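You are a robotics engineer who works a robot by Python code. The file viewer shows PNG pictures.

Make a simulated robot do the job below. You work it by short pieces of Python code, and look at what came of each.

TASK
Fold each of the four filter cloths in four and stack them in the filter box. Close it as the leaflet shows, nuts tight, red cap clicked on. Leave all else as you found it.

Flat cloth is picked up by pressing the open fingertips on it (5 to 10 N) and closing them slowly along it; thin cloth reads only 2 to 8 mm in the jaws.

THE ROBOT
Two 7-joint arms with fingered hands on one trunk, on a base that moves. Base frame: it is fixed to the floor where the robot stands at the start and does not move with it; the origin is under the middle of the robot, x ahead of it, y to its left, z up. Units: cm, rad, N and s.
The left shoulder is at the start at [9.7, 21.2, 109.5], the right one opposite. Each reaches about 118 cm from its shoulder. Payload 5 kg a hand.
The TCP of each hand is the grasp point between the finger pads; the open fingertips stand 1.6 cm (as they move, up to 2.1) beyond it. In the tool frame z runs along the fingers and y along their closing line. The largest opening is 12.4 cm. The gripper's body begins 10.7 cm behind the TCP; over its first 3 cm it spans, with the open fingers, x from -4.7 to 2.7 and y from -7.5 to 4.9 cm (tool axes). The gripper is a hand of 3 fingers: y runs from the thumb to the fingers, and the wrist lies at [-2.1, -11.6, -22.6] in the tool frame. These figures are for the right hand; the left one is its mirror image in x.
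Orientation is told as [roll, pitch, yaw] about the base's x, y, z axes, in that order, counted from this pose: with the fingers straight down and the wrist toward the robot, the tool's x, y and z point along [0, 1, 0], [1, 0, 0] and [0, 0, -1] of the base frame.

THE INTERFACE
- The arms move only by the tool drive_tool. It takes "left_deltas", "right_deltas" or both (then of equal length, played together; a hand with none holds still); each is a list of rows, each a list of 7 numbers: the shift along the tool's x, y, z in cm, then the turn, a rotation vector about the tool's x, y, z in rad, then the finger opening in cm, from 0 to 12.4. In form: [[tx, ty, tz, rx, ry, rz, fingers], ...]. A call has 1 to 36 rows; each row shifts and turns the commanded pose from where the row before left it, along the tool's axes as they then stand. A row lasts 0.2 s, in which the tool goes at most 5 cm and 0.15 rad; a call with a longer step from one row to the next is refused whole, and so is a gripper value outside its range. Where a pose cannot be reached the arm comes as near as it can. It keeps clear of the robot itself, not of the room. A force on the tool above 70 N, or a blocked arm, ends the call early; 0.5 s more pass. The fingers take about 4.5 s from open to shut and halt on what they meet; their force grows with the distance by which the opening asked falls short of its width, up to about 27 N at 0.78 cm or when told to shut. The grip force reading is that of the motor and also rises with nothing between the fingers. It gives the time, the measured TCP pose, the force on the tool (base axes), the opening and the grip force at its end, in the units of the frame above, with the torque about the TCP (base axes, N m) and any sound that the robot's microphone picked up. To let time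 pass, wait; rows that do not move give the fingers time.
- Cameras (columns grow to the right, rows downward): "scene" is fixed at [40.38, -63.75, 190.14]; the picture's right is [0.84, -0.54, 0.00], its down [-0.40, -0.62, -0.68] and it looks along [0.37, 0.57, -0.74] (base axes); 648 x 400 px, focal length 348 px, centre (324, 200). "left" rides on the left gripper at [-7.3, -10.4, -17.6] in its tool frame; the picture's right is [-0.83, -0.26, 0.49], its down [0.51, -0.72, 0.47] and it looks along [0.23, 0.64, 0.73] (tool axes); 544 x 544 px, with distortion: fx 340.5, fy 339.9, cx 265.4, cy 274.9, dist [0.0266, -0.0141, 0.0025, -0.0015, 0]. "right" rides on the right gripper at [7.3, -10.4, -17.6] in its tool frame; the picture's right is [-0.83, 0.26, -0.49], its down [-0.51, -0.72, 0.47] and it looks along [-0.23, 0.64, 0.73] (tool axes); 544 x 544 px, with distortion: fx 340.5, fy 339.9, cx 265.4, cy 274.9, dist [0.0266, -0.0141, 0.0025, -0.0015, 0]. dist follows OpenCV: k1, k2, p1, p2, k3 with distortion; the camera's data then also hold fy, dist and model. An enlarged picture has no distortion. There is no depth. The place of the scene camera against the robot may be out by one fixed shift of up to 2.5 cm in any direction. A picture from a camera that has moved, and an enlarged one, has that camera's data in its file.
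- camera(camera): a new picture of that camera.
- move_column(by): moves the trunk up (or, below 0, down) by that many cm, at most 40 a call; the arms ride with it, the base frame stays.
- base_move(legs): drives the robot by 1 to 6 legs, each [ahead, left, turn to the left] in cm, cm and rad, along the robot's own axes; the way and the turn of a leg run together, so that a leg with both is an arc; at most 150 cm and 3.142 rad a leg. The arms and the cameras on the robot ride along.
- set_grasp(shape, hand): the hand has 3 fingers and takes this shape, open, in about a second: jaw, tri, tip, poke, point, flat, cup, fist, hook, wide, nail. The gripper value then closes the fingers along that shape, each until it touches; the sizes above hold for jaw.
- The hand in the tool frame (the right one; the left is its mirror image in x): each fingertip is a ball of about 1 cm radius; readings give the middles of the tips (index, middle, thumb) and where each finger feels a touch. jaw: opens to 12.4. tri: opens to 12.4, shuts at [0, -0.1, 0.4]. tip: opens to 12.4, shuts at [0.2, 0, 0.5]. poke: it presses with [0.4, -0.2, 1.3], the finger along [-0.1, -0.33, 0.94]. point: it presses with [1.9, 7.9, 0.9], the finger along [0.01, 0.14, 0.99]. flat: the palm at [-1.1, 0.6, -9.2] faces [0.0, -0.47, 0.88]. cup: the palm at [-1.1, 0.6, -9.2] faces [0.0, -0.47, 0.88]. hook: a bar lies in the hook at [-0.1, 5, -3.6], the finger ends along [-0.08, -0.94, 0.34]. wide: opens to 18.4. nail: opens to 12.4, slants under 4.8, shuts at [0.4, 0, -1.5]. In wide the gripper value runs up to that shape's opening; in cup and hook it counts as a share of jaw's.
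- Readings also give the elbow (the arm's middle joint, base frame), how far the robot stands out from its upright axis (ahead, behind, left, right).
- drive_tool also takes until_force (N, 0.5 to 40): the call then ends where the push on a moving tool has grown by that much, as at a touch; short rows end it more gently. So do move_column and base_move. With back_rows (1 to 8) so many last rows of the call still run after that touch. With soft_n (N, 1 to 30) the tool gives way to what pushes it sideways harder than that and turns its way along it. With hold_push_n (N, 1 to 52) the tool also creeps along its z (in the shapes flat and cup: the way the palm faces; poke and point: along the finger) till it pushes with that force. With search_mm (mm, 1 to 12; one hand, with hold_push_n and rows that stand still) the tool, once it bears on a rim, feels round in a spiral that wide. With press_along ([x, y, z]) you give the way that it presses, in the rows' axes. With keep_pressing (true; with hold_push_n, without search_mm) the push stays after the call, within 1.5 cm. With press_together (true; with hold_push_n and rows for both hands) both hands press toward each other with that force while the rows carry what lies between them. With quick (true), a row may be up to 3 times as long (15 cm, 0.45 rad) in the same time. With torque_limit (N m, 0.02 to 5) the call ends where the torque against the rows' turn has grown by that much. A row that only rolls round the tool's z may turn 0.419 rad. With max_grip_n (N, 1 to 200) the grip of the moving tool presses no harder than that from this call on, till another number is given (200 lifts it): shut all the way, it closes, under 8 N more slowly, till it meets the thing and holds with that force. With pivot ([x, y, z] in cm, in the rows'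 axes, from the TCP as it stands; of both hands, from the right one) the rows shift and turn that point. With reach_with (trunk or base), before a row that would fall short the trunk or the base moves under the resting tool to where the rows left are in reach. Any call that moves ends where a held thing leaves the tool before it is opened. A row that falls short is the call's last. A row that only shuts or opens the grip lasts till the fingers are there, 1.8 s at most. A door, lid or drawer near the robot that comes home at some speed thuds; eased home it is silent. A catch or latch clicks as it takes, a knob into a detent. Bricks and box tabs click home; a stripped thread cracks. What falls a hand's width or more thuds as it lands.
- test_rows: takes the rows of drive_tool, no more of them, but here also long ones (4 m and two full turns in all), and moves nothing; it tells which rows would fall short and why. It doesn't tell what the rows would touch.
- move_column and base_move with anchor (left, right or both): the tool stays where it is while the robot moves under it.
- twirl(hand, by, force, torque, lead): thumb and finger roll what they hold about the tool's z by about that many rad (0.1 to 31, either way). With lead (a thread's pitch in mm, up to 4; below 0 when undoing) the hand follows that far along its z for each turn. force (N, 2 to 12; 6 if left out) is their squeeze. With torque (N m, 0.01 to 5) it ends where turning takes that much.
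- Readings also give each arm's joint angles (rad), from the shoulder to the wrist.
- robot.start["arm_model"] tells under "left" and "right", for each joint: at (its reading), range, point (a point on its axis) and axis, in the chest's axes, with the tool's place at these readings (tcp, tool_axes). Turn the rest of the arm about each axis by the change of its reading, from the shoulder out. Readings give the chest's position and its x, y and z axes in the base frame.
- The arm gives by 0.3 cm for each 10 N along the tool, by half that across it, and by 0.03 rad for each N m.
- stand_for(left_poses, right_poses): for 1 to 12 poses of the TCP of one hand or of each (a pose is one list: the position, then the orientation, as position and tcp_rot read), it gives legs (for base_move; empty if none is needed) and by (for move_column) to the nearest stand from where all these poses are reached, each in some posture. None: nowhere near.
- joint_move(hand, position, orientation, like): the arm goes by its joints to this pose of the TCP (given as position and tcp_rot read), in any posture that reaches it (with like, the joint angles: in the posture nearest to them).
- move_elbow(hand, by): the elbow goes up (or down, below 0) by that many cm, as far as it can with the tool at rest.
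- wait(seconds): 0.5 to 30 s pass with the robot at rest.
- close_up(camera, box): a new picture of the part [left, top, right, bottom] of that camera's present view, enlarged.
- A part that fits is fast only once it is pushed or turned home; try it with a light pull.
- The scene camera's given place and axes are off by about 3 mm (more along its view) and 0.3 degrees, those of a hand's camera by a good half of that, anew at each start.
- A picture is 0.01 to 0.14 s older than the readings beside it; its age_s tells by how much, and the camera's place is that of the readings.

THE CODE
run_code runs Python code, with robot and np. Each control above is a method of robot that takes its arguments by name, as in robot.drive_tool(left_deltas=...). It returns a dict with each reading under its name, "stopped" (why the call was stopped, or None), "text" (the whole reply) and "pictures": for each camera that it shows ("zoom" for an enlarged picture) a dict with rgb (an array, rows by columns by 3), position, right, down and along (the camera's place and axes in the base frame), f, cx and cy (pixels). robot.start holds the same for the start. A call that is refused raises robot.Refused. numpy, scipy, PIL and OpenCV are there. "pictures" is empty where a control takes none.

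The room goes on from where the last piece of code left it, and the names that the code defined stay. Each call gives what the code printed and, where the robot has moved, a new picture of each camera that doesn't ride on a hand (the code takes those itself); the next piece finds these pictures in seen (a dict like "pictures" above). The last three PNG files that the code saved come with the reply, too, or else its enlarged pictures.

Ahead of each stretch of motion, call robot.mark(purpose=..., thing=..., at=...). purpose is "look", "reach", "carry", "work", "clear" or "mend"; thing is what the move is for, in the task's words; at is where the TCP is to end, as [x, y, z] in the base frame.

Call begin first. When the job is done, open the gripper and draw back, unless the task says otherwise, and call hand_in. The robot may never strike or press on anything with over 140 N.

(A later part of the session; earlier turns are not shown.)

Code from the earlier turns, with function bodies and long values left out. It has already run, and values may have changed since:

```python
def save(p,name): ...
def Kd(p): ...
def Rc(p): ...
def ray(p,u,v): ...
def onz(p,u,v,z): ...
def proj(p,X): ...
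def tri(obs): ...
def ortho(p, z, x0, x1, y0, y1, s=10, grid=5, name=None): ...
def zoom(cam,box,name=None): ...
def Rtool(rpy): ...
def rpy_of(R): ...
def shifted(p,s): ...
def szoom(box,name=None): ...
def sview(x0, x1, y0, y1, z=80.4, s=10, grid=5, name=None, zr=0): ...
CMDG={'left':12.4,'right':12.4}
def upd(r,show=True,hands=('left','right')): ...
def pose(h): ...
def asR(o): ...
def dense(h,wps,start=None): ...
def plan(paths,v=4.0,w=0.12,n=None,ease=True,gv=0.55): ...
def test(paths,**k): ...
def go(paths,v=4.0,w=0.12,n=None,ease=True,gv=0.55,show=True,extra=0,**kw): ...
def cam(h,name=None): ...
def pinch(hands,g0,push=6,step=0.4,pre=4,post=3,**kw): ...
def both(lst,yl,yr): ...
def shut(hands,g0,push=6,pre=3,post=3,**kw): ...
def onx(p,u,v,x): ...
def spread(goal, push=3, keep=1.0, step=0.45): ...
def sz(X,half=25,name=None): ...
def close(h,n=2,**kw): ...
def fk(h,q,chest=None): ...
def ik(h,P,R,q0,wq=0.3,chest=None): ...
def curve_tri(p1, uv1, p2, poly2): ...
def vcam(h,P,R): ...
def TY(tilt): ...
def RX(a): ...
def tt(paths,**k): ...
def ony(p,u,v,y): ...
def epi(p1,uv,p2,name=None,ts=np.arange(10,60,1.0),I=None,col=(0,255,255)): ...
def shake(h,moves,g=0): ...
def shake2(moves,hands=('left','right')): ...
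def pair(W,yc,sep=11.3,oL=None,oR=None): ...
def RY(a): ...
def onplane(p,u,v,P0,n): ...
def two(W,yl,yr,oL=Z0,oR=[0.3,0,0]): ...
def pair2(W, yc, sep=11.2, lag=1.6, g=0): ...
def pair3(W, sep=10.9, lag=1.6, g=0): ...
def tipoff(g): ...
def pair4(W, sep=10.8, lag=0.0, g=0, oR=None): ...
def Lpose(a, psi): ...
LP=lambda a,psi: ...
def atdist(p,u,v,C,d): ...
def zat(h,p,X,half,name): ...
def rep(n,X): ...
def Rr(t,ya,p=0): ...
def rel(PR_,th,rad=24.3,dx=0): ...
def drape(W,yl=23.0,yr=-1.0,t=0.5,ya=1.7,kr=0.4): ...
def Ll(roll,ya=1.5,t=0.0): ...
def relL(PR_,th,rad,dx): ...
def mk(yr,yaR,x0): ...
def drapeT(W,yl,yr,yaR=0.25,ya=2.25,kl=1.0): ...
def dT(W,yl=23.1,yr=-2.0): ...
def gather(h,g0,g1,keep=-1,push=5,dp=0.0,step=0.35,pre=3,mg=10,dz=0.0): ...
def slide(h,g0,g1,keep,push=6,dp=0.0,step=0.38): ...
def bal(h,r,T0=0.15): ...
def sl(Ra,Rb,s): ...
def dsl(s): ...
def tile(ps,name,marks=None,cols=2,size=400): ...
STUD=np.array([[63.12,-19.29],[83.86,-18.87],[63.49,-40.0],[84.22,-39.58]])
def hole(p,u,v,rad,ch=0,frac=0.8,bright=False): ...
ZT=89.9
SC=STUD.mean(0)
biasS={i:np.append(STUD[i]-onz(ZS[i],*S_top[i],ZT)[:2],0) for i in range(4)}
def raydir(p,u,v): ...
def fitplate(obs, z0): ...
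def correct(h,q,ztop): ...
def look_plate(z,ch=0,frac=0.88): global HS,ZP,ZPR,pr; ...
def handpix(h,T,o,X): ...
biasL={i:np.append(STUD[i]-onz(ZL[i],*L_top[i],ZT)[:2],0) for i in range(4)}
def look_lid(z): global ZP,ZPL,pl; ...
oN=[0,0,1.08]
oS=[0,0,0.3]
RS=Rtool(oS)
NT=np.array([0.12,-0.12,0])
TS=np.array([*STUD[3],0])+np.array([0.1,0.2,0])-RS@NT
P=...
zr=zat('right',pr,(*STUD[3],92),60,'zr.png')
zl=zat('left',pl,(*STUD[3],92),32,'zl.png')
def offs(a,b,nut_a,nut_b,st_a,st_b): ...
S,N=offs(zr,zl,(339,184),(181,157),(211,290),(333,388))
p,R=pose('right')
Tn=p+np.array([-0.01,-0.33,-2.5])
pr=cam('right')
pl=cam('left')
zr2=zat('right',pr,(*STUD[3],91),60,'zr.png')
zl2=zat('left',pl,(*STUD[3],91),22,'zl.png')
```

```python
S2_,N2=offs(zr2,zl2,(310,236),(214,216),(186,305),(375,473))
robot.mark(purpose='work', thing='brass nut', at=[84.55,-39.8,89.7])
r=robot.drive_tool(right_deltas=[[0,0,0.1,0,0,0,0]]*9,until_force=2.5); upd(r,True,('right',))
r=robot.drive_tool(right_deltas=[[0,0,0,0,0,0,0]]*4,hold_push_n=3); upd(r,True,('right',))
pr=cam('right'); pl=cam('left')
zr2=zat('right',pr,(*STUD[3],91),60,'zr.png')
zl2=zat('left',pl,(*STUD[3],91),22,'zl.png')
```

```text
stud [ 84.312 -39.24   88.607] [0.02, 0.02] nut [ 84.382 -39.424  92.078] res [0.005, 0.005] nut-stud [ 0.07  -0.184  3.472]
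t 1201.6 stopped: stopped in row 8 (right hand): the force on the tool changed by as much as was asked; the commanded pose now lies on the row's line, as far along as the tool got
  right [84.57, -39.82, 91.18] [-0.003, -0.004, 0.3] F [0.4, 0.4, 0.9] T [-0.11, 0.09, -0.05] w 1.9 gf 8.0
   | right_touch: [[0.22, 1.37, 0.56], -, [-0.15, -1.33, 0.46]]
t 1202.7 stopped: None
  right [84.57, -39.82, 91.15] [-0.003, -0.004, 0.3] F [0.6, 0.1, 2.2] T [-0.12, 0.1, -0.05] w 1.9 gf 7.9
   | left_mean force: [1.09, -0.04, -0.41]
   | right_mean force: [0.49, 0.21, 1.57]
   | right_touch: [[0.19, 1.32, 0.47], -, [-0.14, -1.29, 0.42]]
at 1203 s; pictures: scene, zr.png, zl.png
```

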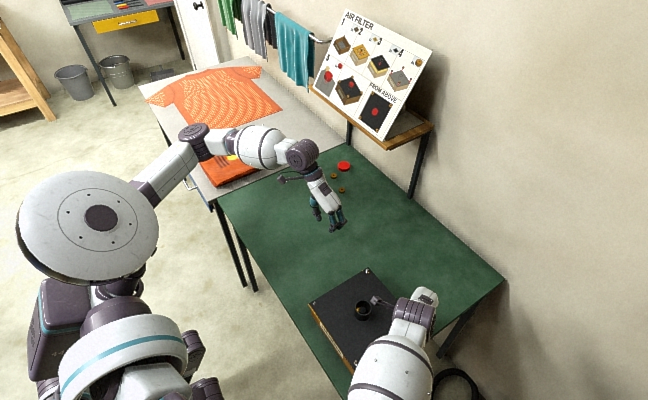

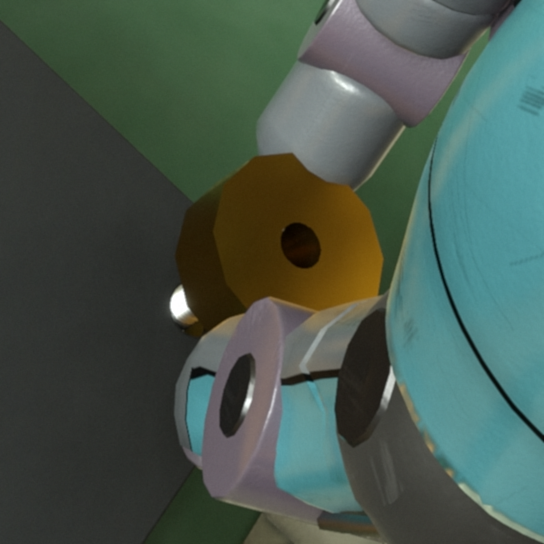

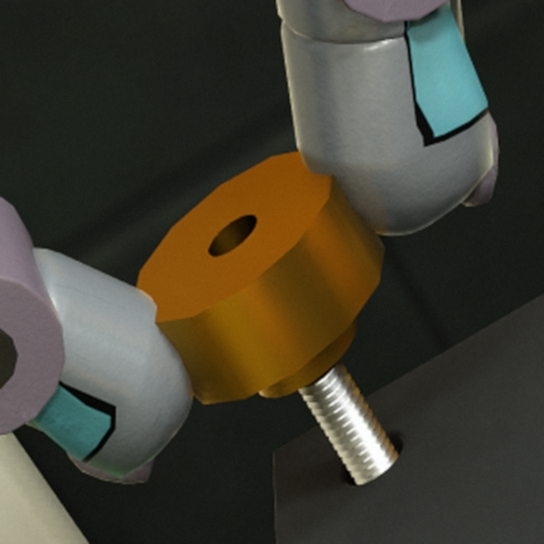

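```python
r=robot.drive_tool(right_deltas=[[0,0,0,0,0,0,0]]*4,hold_push_n=4,search_mm=3); upd(r,True,('right',))
print([l for l in r['text'].split('\n') if not l.startswith(('left_','right_','chest','trunk','robot x','stands'))])
pr=cam('right'); pl=cam('left')
zr2=zat('right',pr,(*STUD[3],91),60,'zr.png')
zl2=zat('left',pl,(*STUD[3],91),22,'zl.png')
```

```text
t 1207.5 stopped: stopped in row 4 (right hand): it sank and bears again, or is held from two sides; the commanded pose is now the measured one
  right [84.56, -39.67, 90.07] [0.004, 0.001, 0.299] F [0.7, 0.8, 1.1] T [-0.09, 0.05, -0.07] w 1.94 gf 7.9
   | left_mean force: [1.13, 0.08, -0.42]
   | right_mean force: [-0.16, 0.48, 1.06]
   | right_touch: [[0.18, 1.33, 0.5], -, [-0.05, -1.31, 0.41]]
   | the right tool went since the first touch: [-0.01, 0.17, -1.07]
['time: 1207.5', "right joints allow a turn about the tool's z of: [2.793, -3.142]", 'the right tool went since the first touch: [-0.01, 0.17, -1.07]', 'stopped in row 4 (right hand): it sank and bears again, or is held from two sides; the commanded pose is now the measured one']
at 1208 s; pictures: scene, zr.png, zl.png
```

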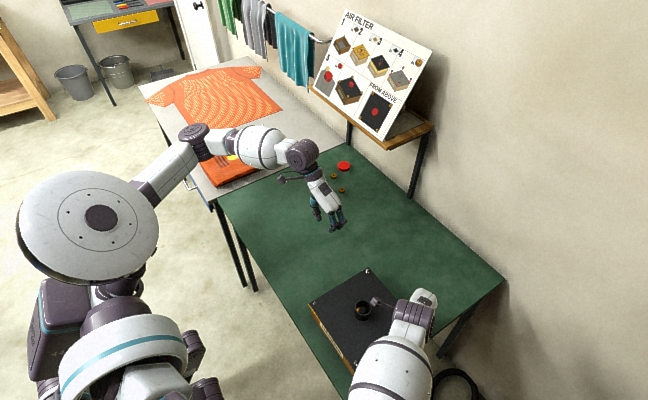

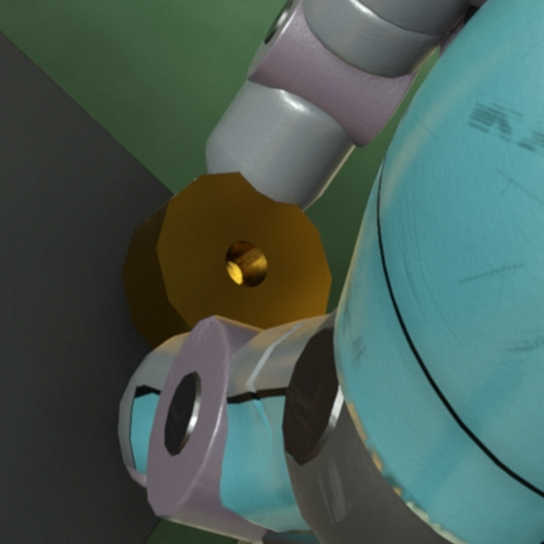

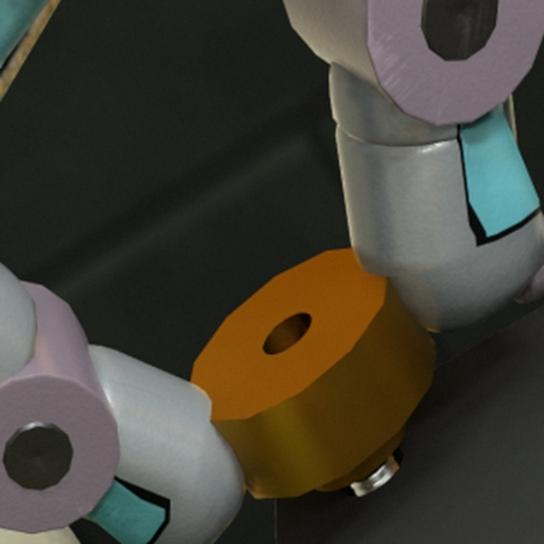

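```python
def extra(r): return [l for l in r['text'].split('\n') if not l.startswith(('left_','right_','chest','trunk','robot x','stands','time'))]
N_before=tri([(zr2,246,264),(zl2,287,334)]); print(N_before)
r=robot.twirl(hand='right',by=12.5,force=6,lead=1.0); upd(r,True,('right',)); print(extra(r))
pr=cam('right'); pl=cam('left')
zr2=zat('right',pr,(*STUD[3],90),60,'zr.png')
zl2=zat('left',pl,(*STUD[3],91),22,'zl.png')
```

```text
(array([ 84.323, -39.276,  90.57 ]), [0.01, 0.01])
t 1243.5 stopped: None
  right [84.61, -39.68, 89.77] [0.004, 0.001, 0.3] F [0.0, 0.3, -0.2] T [-0.08, 0.01, -0.06] w 1.98 gf 0.1
   | fingers rolled: 12.514
['fingers rolled: 12.514', 'strokes: 18']
at 1244 s; pictures: scene, zr.png, zl.png
```

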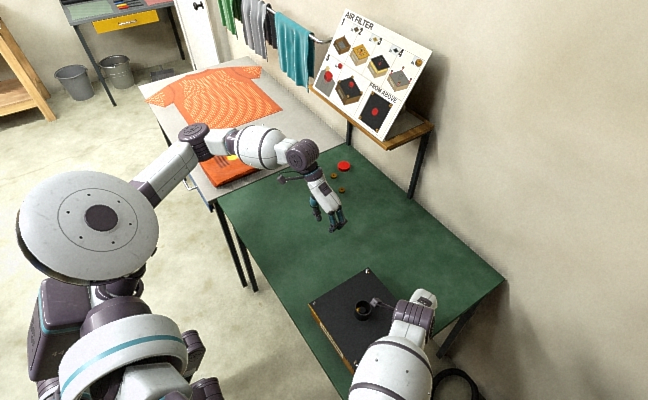

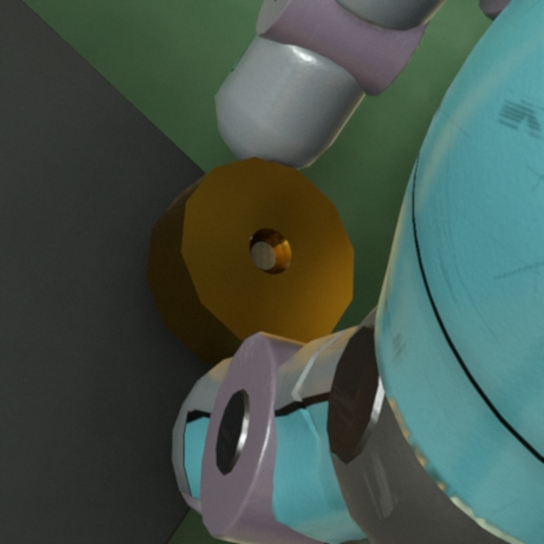

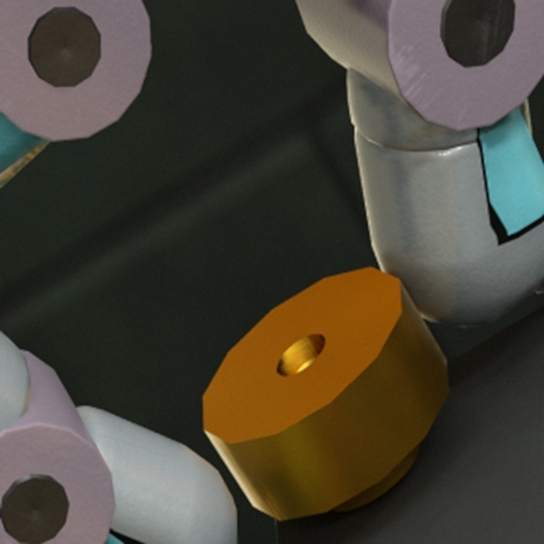

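```python
def h_on_axis(p,u,v,xy):
    zs_=np.arange(87,93,0.005); return min(zs_,key=lambda z:np.linalg.norm(onz(p,u,v,z)[:2]-xy))
xy=N_before[0][:2]
print('before',h_on_axis(zl2,287,334,xy),'now',h_on_axis(zl2,301,354,xy),'stud top',h_on_axis(zl2,310,367,xy),'lid hole',h_on_axis(zl2,373,470,xy),'collar bottom',h_on_axis(zl2,374,477,xy))
zl3=zat('left',pl,(*STUD[3],89),12,'zl.png')
```

```text
before 90.55999999999676 now 90.27499999999702 stud top 90.0849999999972 lid hole 88.62499999999852 collar bottom 88.54999999999859
at 1244 s; pictures: zl.png
```

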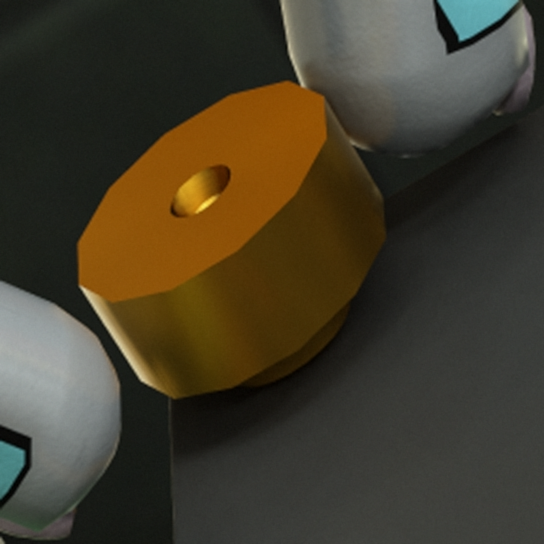

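```python
r=robot.twirl(hand='right',by=15,force=8,lead=1.0,torque=0.3); upd(r,True,('right',)); print(extra(r))
pr=cam('right'); pl=cam('left')
zr2=zat('right',pr,(*STUD[3],90),60,'zr.png')
zl2=zat('left',pl,(*STUD[3],91),22,'zl.png')
```

```text
t 1330.8 stopped: the twist at the wrist rose to the torque asked for
  right [85.82, -39.89, 89.49] [-0.007, 0.012, -1.436] F [0.2, 0.5, 0.7] T [-0.05, 0.06, -0.04] w 3.53 gf 0.1
   | left_mean force: [1.1, -0.22, -0.59]
   | right_mean force: [0.97, 1.05, 0.3]
   | right_touch: [-, -, [0.04, -3.1, 1.64]]
   | fingers rolled: 10.105
['fingers rolled: 10.105', 'strokes: 16', 'stopped: the twist at the wrist rose to the torque asked for']
at 1331 s; pictures: scene, zr.png, zl.png
```

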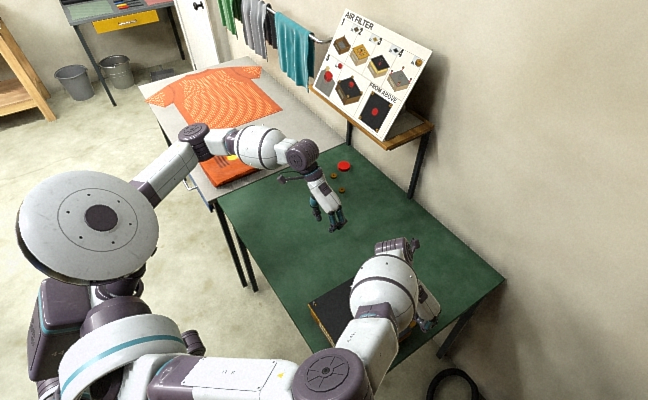

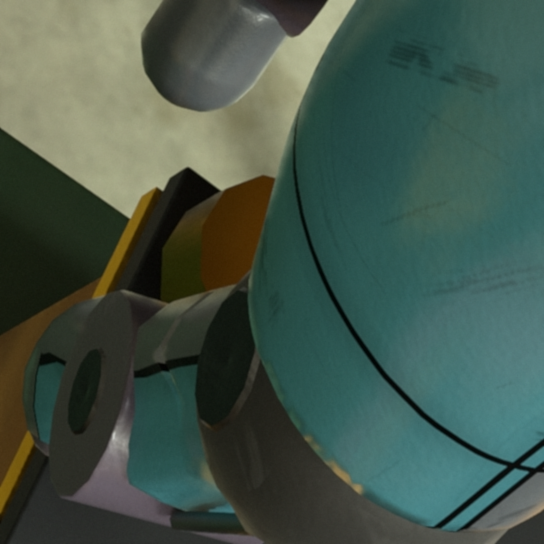

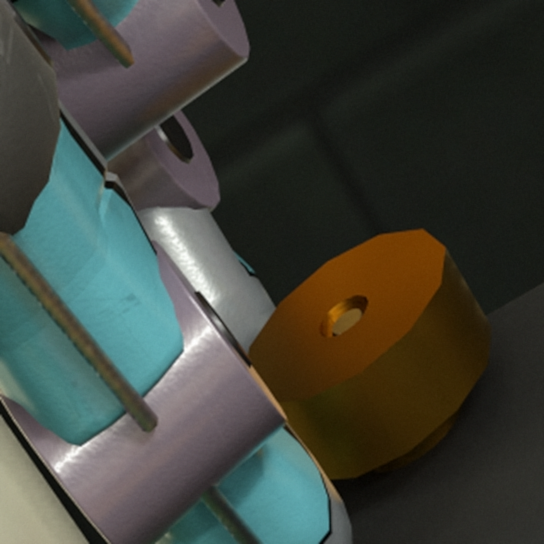

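```python
print(r['text'])
ZL2=[zat('left',pl,(x,y,89.0),20,None) for x,y in STUD]
tile(ZL2,'zl.png')
ZP=[sz((x,y,89),4.5) for x,y in STUD]; tile(ZP,'s.png')
pl=cam('left','l.png')
```

```text
time: 1330.8
left_position: [80.49, 0.95, 95.9]
left_tcp_rot: [0.002, -0.003, -1.302]
left_force: [1.0, -0.1, -0.6]
left_mean force: [1.1, -0.22, -0.59]
left_wrist_torque: [-0.03, 0.17, -0.08]
left_grip_width: 4.37
left_grasp_force: 0.1
left_shape: jaw
left_fingertips: [[-0.9, 3.09, 0.49], [1.54, 3.16, 0.54], [-0.02, -3.26, 0.32]]
left_joint angles: [2.169, 0.693, -1.351, 1.77, 1.74, -1.141, -0.244]
left_elbow: [55.71, 49.11, 109.4]
right_position: [85.82, -39.89, 89.49]
right_tcp_rot: [-0.007, 0.012, -1.436]
right_force: [0.2, 0.5, 0.7]
right_mean force: [0.97, 1.05, 0.3]
right_wrist_torque: [-0.05, 0.06, -0.04]
right_grip_width: 3.53
right_grasp_force: 0.1
right_shape: tip
right_fingertips: [[0.06, 2.73, 0.51], [-1.37, -0.56, -5.74], [0.04, -2.82, 0.24]]
right_touch: [-, -, [0.04, -3.1, 1.64]]
right_joint angles: [-0.326, 2.398, 0.717, 1.7, 1.466, -1.524, 2.231]
right_elbow: [48.2, -51.81, 128.79]
trunk travel left (down, up): [-28.5, 27.9]
robot x, y, heading: [6.82, 0.02, -0.002]
stands out: [86.0, 30.0, 58.0, 61.0]
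chest position: [15.06, -0.01, 110.73]
chest axes: [[0.8122, 0.0, -0.5834], [0.0, 1.0, 0.0], [0.5834, 0.0, 0.8122]]
fingers rolled: 10.105
strokes: 16
stopped: the twist at the wrist rose to the torque asked for
at 1331 s; pictures: zl.png, s.png, l.png
```

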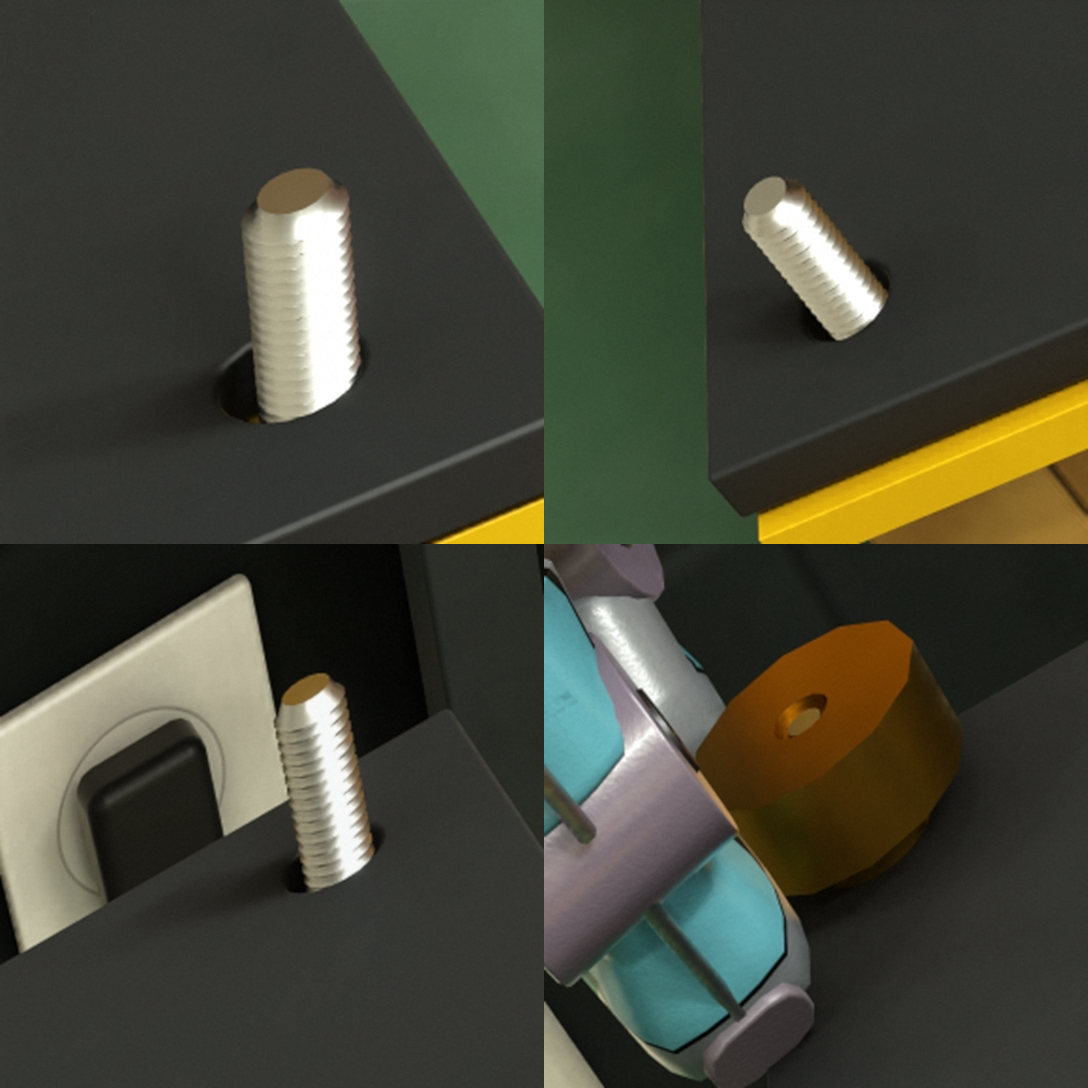

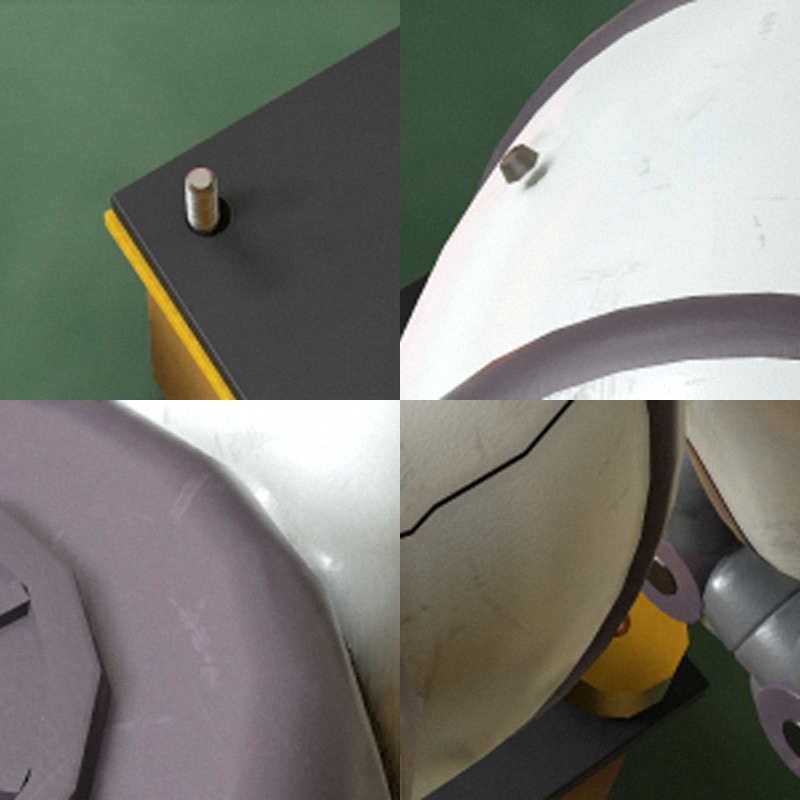

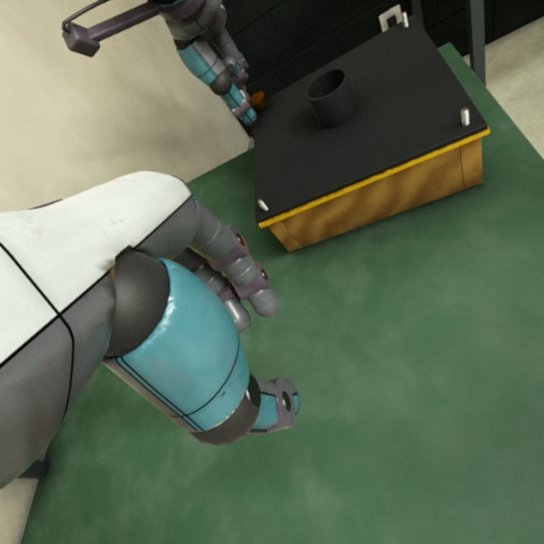

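```python
newL=[(293,190),(220,196),(306,146),(261,178)]
Pn=np.array([onz(ZL2[i],*newL[i],ZT)[:2]+biasL[i][:2] for i in range(4)])
print(Pn-STUD)
print('scene S0',onz(ZP[0],202+124,179,ZT)[:2]+biasS[0][:2]-STUD[0],'scene S3',onz(ZP[3],222+124,226,ZT)[:2]+biasS[3][:2]-STUD[3])
d=(Pn-STUD); c=STUD-SC
th=np.sum(c[:,0]*d[:,1]-c[:,1]*d[:,0])/np.sum(c**2); print('turn',th,'mean',d.mean(0))
```

```text
[[-0.127  0.072]
 [-0.095 -0.326]
 [-0.523  0.06 ]
 [-0.513 -0.331]]
scene S0 [-0.112  0.072] scene S3 [-0.41  -0.501]
turn -0.019338929512545903 mean [-0.314 -0.131]
at 1331 s; pictures: none, as the robot has not moved
```

```python
STUD_OLD=STUD.copy(); STUD=np.array([[63.0,-19.22],[83.76,-19.2],[62.97,-39.94],[83.72,-39.93]]); SC=STUD.mean(0)
CMDG['right']=3.6
p0,R0=pose('right')
robot.mark(purpose='mend', thing='brass nut', at=[84.03,-39.9,89.7])
P={'right':[(p0+np.array([0,0,2.0]),R0,4.2),((84.8,-39.9,94),[0,0,-0.5],5),((84.05,-39.9,94.0),[0,0,0.75],6)]}
if tt(P):
    r=go(P,v=2.0,w=0.14)
    r=robot.set_grasp(shape='tri',hand='right'); upd(r,True,('right',)); CMDG['right']=r['right_grip_width']; print(r['right_fingertips'])
pr=cam('right'); pl=cam('left')
zr=zat('right',pr,(*STUD[3],90),40,'zr.png')
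zl=zat('left',pl,(*STUD[3],89.5),14,'zl.png')
```

```text
21 every row is in reach
t 1335.0 stopped: None
  right [84.07, -39.96, 94.03] [0.001, -0.001, 0.749] F [0.2, 0.0, -0.1] T [-0.02, 0.07, 0.0] w 5.85 gf 0.0
t 1335.9 stopped: None
  right [84.07, -39.96, 94.03] [0.001, -0.001, 0.749] F [0.1, 0.0, -0.1] T [0.0, 0.07, 0.0] w 12.08 gf 0.1
[[1.11, 6.95, 0.48], [-1.32, 6.46, 0.64], [-0.02, -7.18, 0.22]]
at 1336 s; pictures: scene, zr.png, zl.png
```

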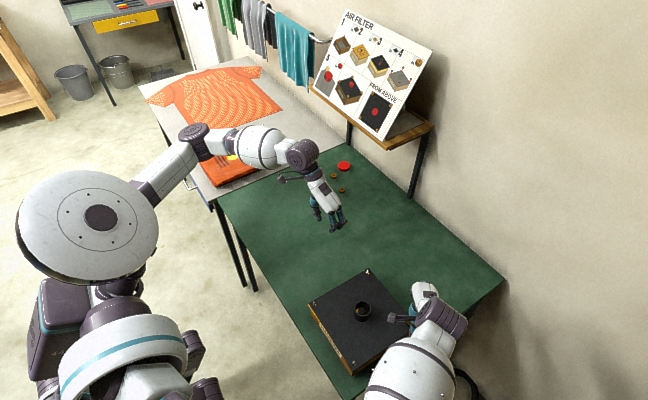

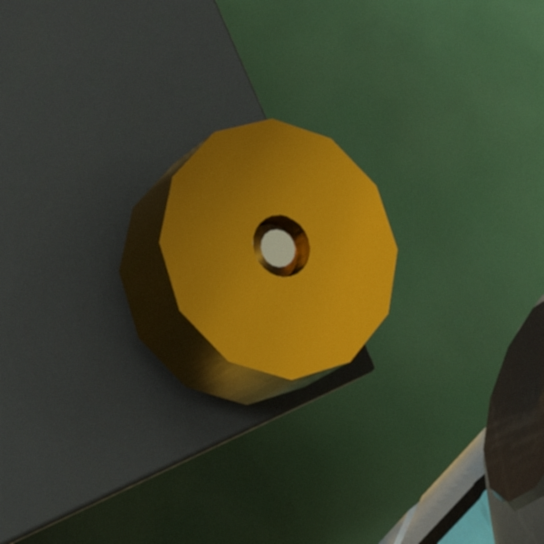

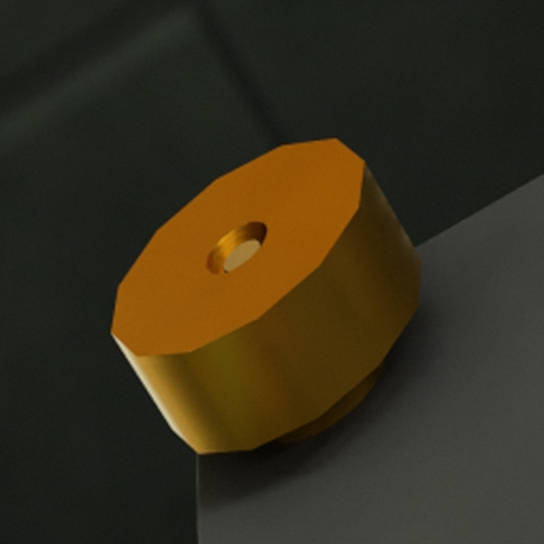

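```python
def nut_angle(p,c_uv,verts,z):
    c=onz(p,*c_uv,z); a=np.array([np.arctan2(*(onz(p,u,v,z)-c)[[1,0]]) for u,v in verts])
    return np.angle(np.mean(np.exp(12j*a)))/12
print(tri([(zr,281,245),(zl,237,247)]),onz(zr,281,245,90.0))
print('angle',nut_angle(zr,(281,245),[(272,119),(331,137),(378,184),(398,250),(389,315),(351,363),(292,380),(227,362),(179,311),(160,241),(173,175),(215,131)],90.0))
oT=[0,0,0.75]
P={'right':[((84.05,-39.88,93),oT,7.0),((84.03,-39.85,91.5),oT,4.2),((84.03,-39.85,89.7),oT,3.4)]}
if tt(P): r=go(P,v=1.0,w=0.1,extra=1)
print(r['right_fingertips'])
pr=cam('right'); pl=cam('left')
zr=zat('right',pr,(*STUD[3],90),55,'zr.png')
zl=zat('left',pl,(*STUD[3],89.5),22,'zl.png')
```

```text
(array([ 83.836, -39.649,  90.145]), [0.03, 0.03]) [ 83.95  -39.634  90.   ]
angle 0.13709501712812647
18 every row is in reach
t 1341.8 stopped: None
  right [83.97, -39.86, 89.65] [0.001, -0.001, 0.749] F [0.0, 0.4, -0.1] T [-0.07, 0.04, -0.03] w 3.42 gf 0.1
[[1.12, 2.62, 0.47], [-1.17, 2.59, 0.61], [0.03, -2.77, 0.46]]
at 1342 s; pictures: scene, zr.png, zl.png
```

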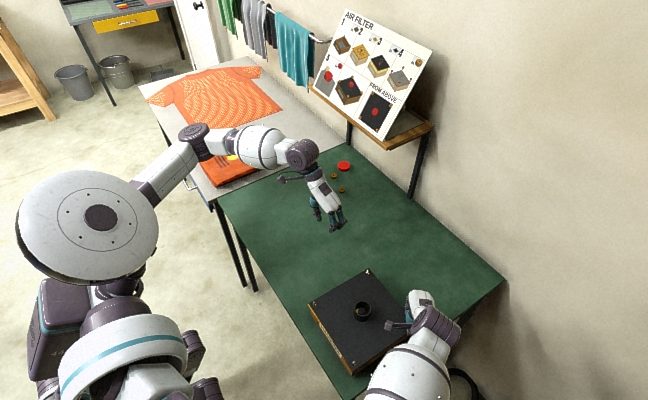

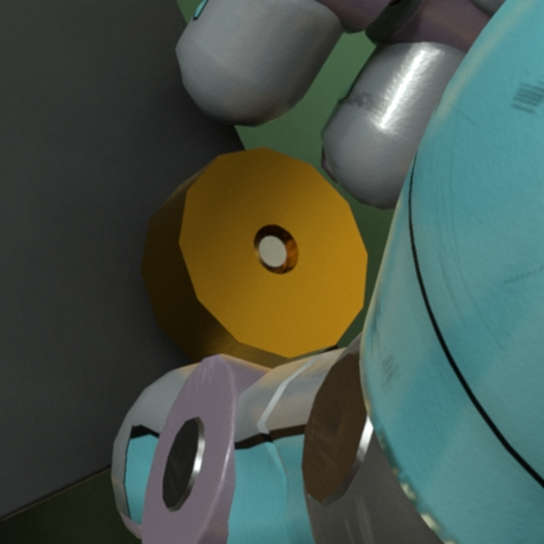

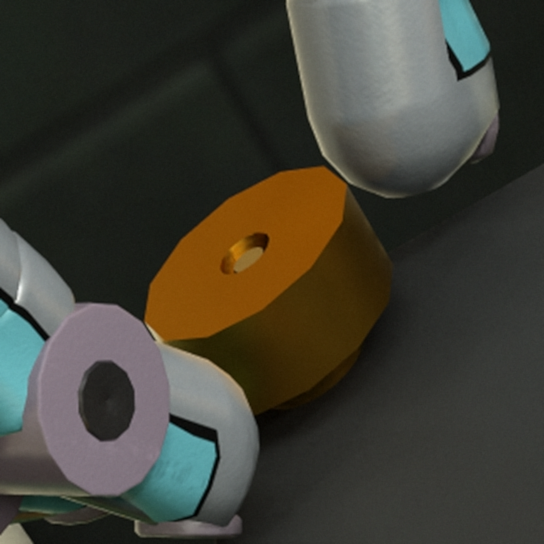

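```python
p,R=pose('right')
c=onz(zr,276,249,p[2]+0.3); ct=(c-p)@R; print('nut in tool',ct)
sh=np.array([ct[0],ct[1]-0.07,0])
r=robot.drive_tool(right_deltas=[[sh[0],sh[1],0,0,0,0,2.6]]); upd(r,False,('right',))
r=close('right',2,max_grip_n=22)
T0=np.array(r['right_wrist_torque']); print(T0)
r=robot.drive_tool(right_deltas=[[0,0,0,0,0,0.04,0]]*12+[[0,0,0,0,0,0,0]]*2,torque_limit=0.3,pivot=[0,0.07,0]); upd(r,True,('right',)); print(extra(r))
pr=cam('right'); pl=cam('left')
zr=zat('right',pr,(*STUD[3],90),55,'zr.png')
zl=zat('left',pl,(*STUD[3],89.5),22,'zl.png')
```

```text
nut in tool [ 0.208  0.117 -0.3  ]
t 1343.4 stopped: None
  right [83.75, -39.8, 89.62] [0.002, 0.0, 0.747] F [-3.3, -2.0, -0.2] T [-0.11, 0.05, -0.06] w 2.24 gf 22.4
   | left_mean force: [1.08, -0.14, -0.48]
   | right_mean force: [-2.15, -1.07, -0.18]
   | right_touch: [[0.82, 1.06, 0.33], [-0.93, 1.25, 0.26], [-0.13, -1.23, 0.3]]
   tips [[1.15, 1.65, 0.4], [-1.26, 1.92, 0.31], [0.07, -1.89, 0.37]]
[-0.11  0.05 -0.06]
t 1348.3 stopped: None
  right [83.66, -39.66, 89.59] [0.003, 0.002, 0.276] F [-3.6, -0.5, 0.1] T [-0.11, 0.09, 0.2] w 2.09 gf 22.0
   | left_mean force: [0.93, 0.07, -0.19]
   | right_mean force: [-3.55, -0.49, 0.17]
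   | right_touch: [[0.7, 1.19, 0.32], [-0.85, 1.41, 0.3], [0.09, -1.04, 0.28]]
["right joints allow a turn about the tool's z of: [2.793, -3.142]"]
at 1348 s; pictures: scene, zr.png, zl.png
```

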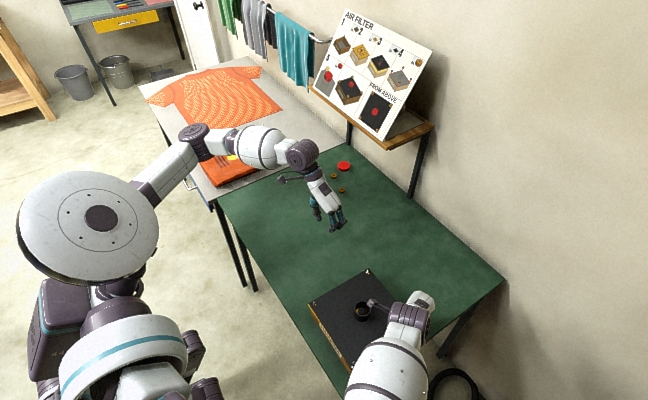

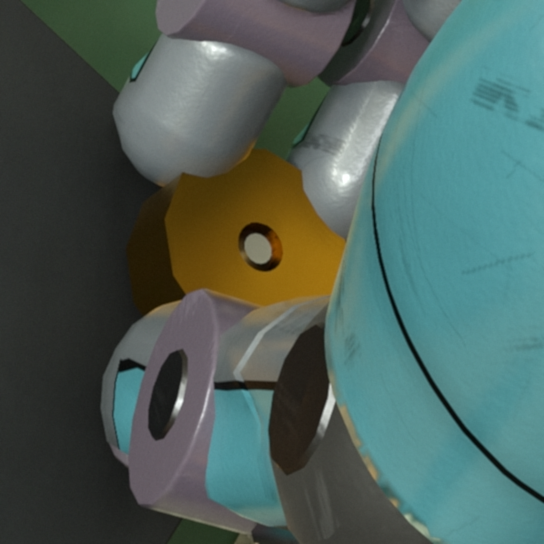

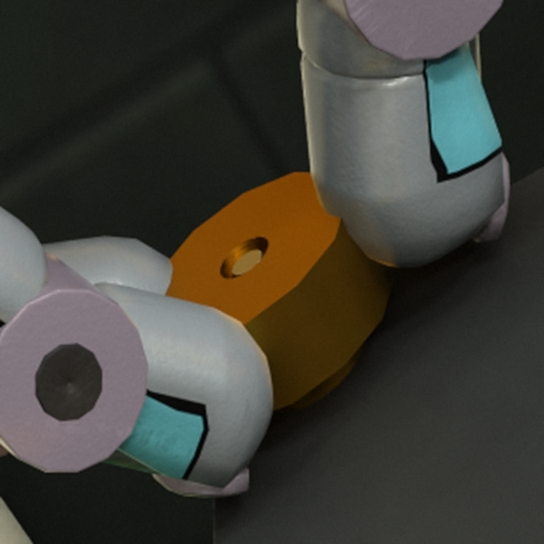

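```python
zl=zat('left',pl,(*STUD[3],89.7),12,'zl.png')
print('R now',nut_angle(zr,(261,247),[(255,148),(182,173),(166,219),(172,274)],89.9), [round(float(nut_angle(zr,(261,247),[v],89.9)),3) for v in [(255,148),(182,173),(166,219),(172,274)]])
r=robot.wait(seconds=0.5); upd(r,True,('right',))
```

```text
R now 0.0075394115209629535 [0.114, -0.009, -0.02, -0.029]
t 1348.8 stopped: None
  right [83.66, -39.66, 89.59] [0.003, 0.002, 0.276] F [-3.7, -0.5, 0.1] T [-0.11, 0.08, 0.19] w 2.09 gf 22.0
   | left_mean force: [0.94, 0.11, -0.21]
   | right_mean force: [-3.56, -0.53, 0.17]
   | right_touch: [[0.73, 1.23, 0.4], [-0.84, 1.38, 0.38], [0.09, -1.15, 0.3]]
at 1349 s; pictures: scene, zl.png
```

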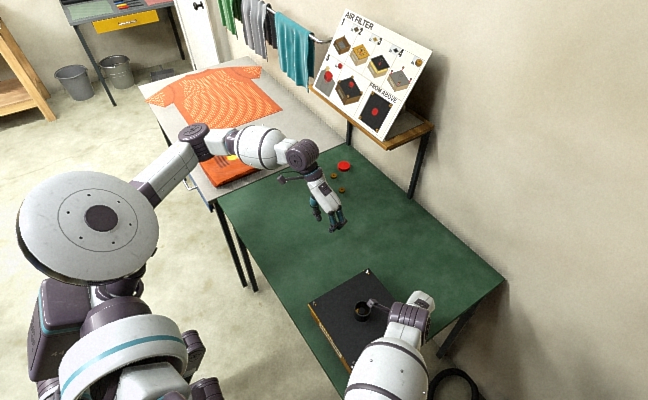

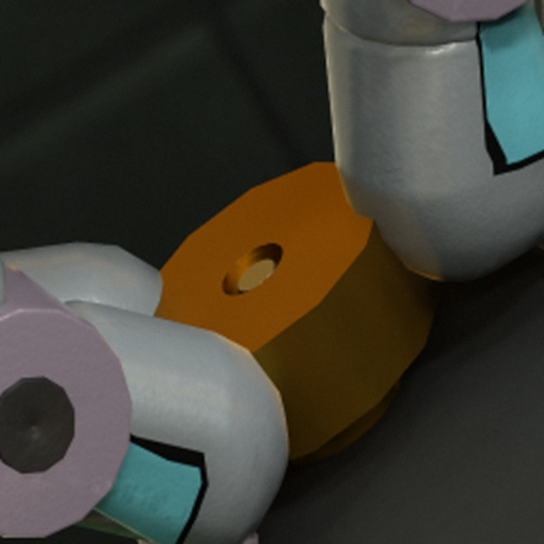

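```python
p,R=pose('right'); sh=np.array([-0.12,-0.02,0])@R
r=robot.drive_tool(right_deltas=[[sh[0],sh[1],0,0,0,0.03,0]]+[[0,0,0,0,0,0.03,0]]*7+[[0,0,0,0,0,0,0]]*2,torque_limit=0.11,pivot=[0,0.07,0],max_grip_n=26); upd(r,True,('right',)); print(extra(r))
pr=cam('right'); pl=cam('left')
zr=zat('right',pr,(*STUD[3],90),40,'zr.png')
zl=zat('left',pl,(*STUD[3],89.7),12,'zl.png')
```

```text
t 1352.2 stopped: stopped in row 8 (right hand): the torque grew by the amount asked; the commanded pose is now the measured one
  right [83.66, -39.61, 89.58] [0.007, 0.0, 0.075] F [-0.7, 0.8, 0.2] T [-0.07, 0.07, 0.23] w 2.05 gf 25.8
   | right_touch: [[0.73, 1.19, 0.38], [-0.85, 1.36, 0.2], [0.1, -1.14, 0.32]]
["right joints allow a turn about the tool's z of: [2.618, -3.316]", 'stopped in row 8 (right hand): the torque grew by the amount asked; the commanded pose is now the measured one']
at 1352 s; pictures: scene, zr.png, zl.png
```

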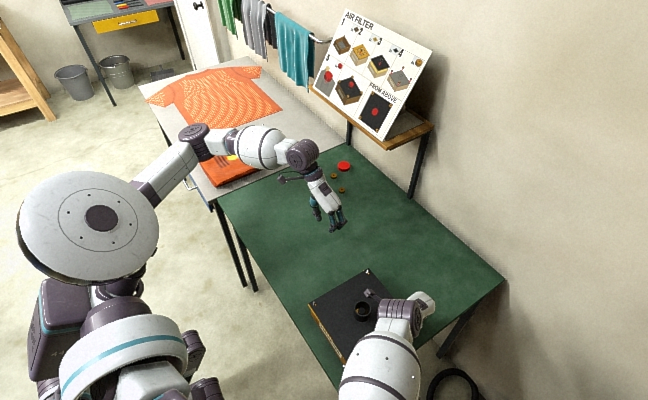

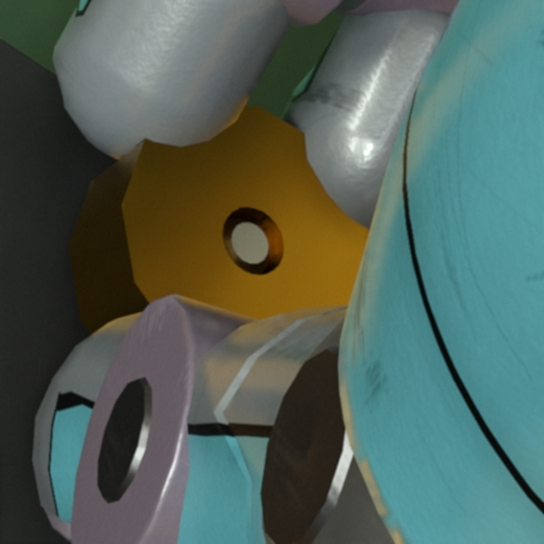

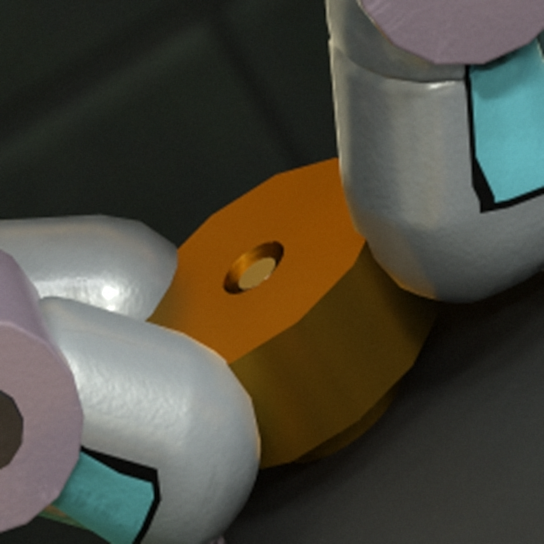

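```python
a0=nut_angle(zr,(253,240),[(144,139),(122,206),(134,281)],89.9); print(a0)
for k in range(3):
    r=robot.drive_tool(right_deltas=[[0,0,0,0,0,0.05,0]]*5+[[0,0,0,0,0,0,0]]*2,torque_limit=0.2,pivot=[0,0.07,0]); upd(r,True,('right',))
    s=[l for l in extra(r) if 'sound' in l or 'crack' in l]; print(s)
    if r['right_wrist_torque'][2]>0.38 or r['stopped'] or s: break
pr=cam('right'); pl=cam('left')
zr=zat('right',pr,(*STUD[3],90),40,'zr.png')
zl=zat('left',pl,(*STUD[3],89.7),12,'zl.png')
```

```text
-0.19841201813679965
t 1354.1 stopped: None
  right [83.81, -39.36, 89.66] [0.009, -0.002, -0.176] F [2.5, 7.8, 0.0] T [-0.14, 0.01, 0.07] w 1.67 gf 26.0
   | left_mean force: [0.94, -0.07, -0.36]
   | right_mean force: [1.41, 7.27, 0.05]
   | right_touch: [[0.63, 1.02, 0.37], [-0.98, 1.41, 0.43], [0.58, -0.66, 0.23]]
[]
t 1355.6 stopped: None
  right [83.81, -39.32, 89.71] [0.005, 0.002, -0.428] F [3.9, 6.5, 0.5] T [-0.07, 0.0, 0.14] w 1.63 gf 25.9
   | left_mean force: [0.95, 0.02, -0.28]
   | right_mean force: [3.27, 6.51, 0.0]
   | right_touch: [[0.36, 0.89, 0.27], [-1.15, 1.57, 0.43], [0.08, -0.74, 0.27]]
[]
t 1357.5 stopped: None
  right [83.88, -39.42, 89.72] [0.009, -0.003, -0.674] F [5.7, 4.7, 0.9] T [-0.2, -0.02, 0.13] w 1.56 gf 25.9
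   | left_mean force: [1.05, 0.17, -0.33]
   | right_mean force: [4.81, 5.62, 0.87]
   | right_touch: [[0.37, 0.82, 0.31], [-1.11, 1.68, 0.56], [-0.44, -0.85, 0.32]]
[]
at 1357 s; pictures: scene, zr.png, zl.png
```

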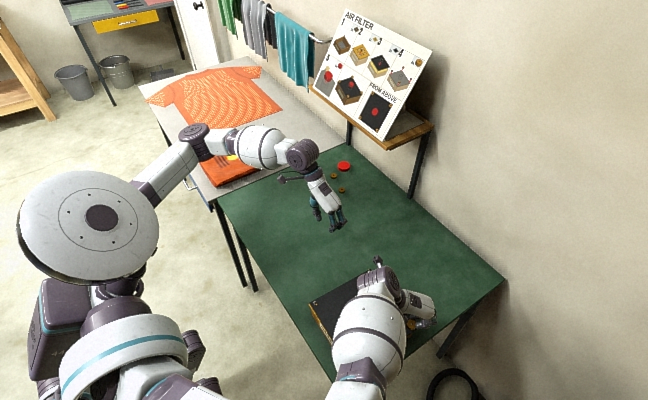

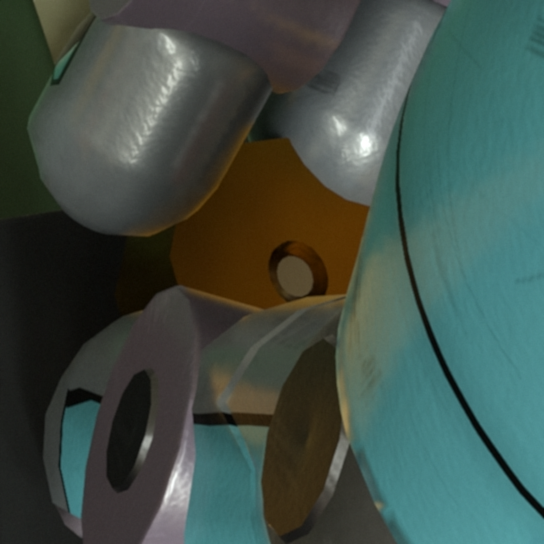

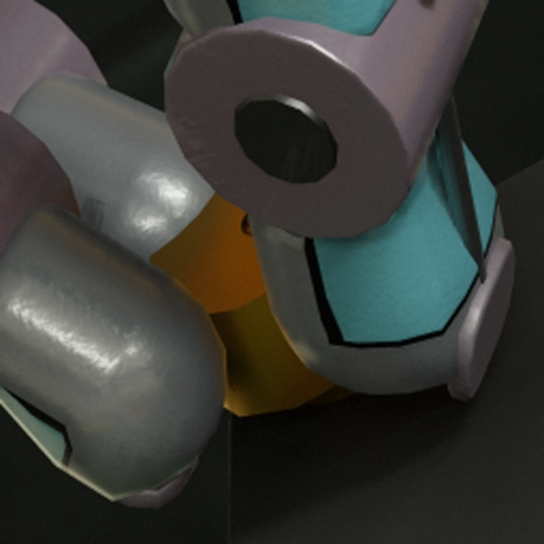

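```python
p0,R0=pose('right'); CMDG['right']=1.6
robot.mark(purpose='clear', thing='brass nut', at=[74,-55,98])
r=go({'right':[(p0,R0,2.8),(p0+np.array([0,0,0.3]),R0,4.0)]},v=1.0,w=0.1)
r=robot.set_grasp(shape='tip',hand='left'); upd(r,False,('left',)); CMDG['left']=r['left_grip_width']
pl=cam('left'); zl=zat('left',pl,(*STUD[3],89.7),14,'zl.png')
ZL2=[zat('left',pl,(x,y,89.0),20,None) for x,y in STUD[:3]]; tile(ZL2,'zl2.png',cols=3)
```

```text
t 1360.5 stopped: None
  right [83.69, -39.51, 89.86] [0.009, 0.002, -0.679] F [-0.2, 0.5, 0.0] T [-0.1, 0.02, -0.05] w 3.88 gf 0.0
at 1362 s; pictures: scene, zl.png, zl2.png
```

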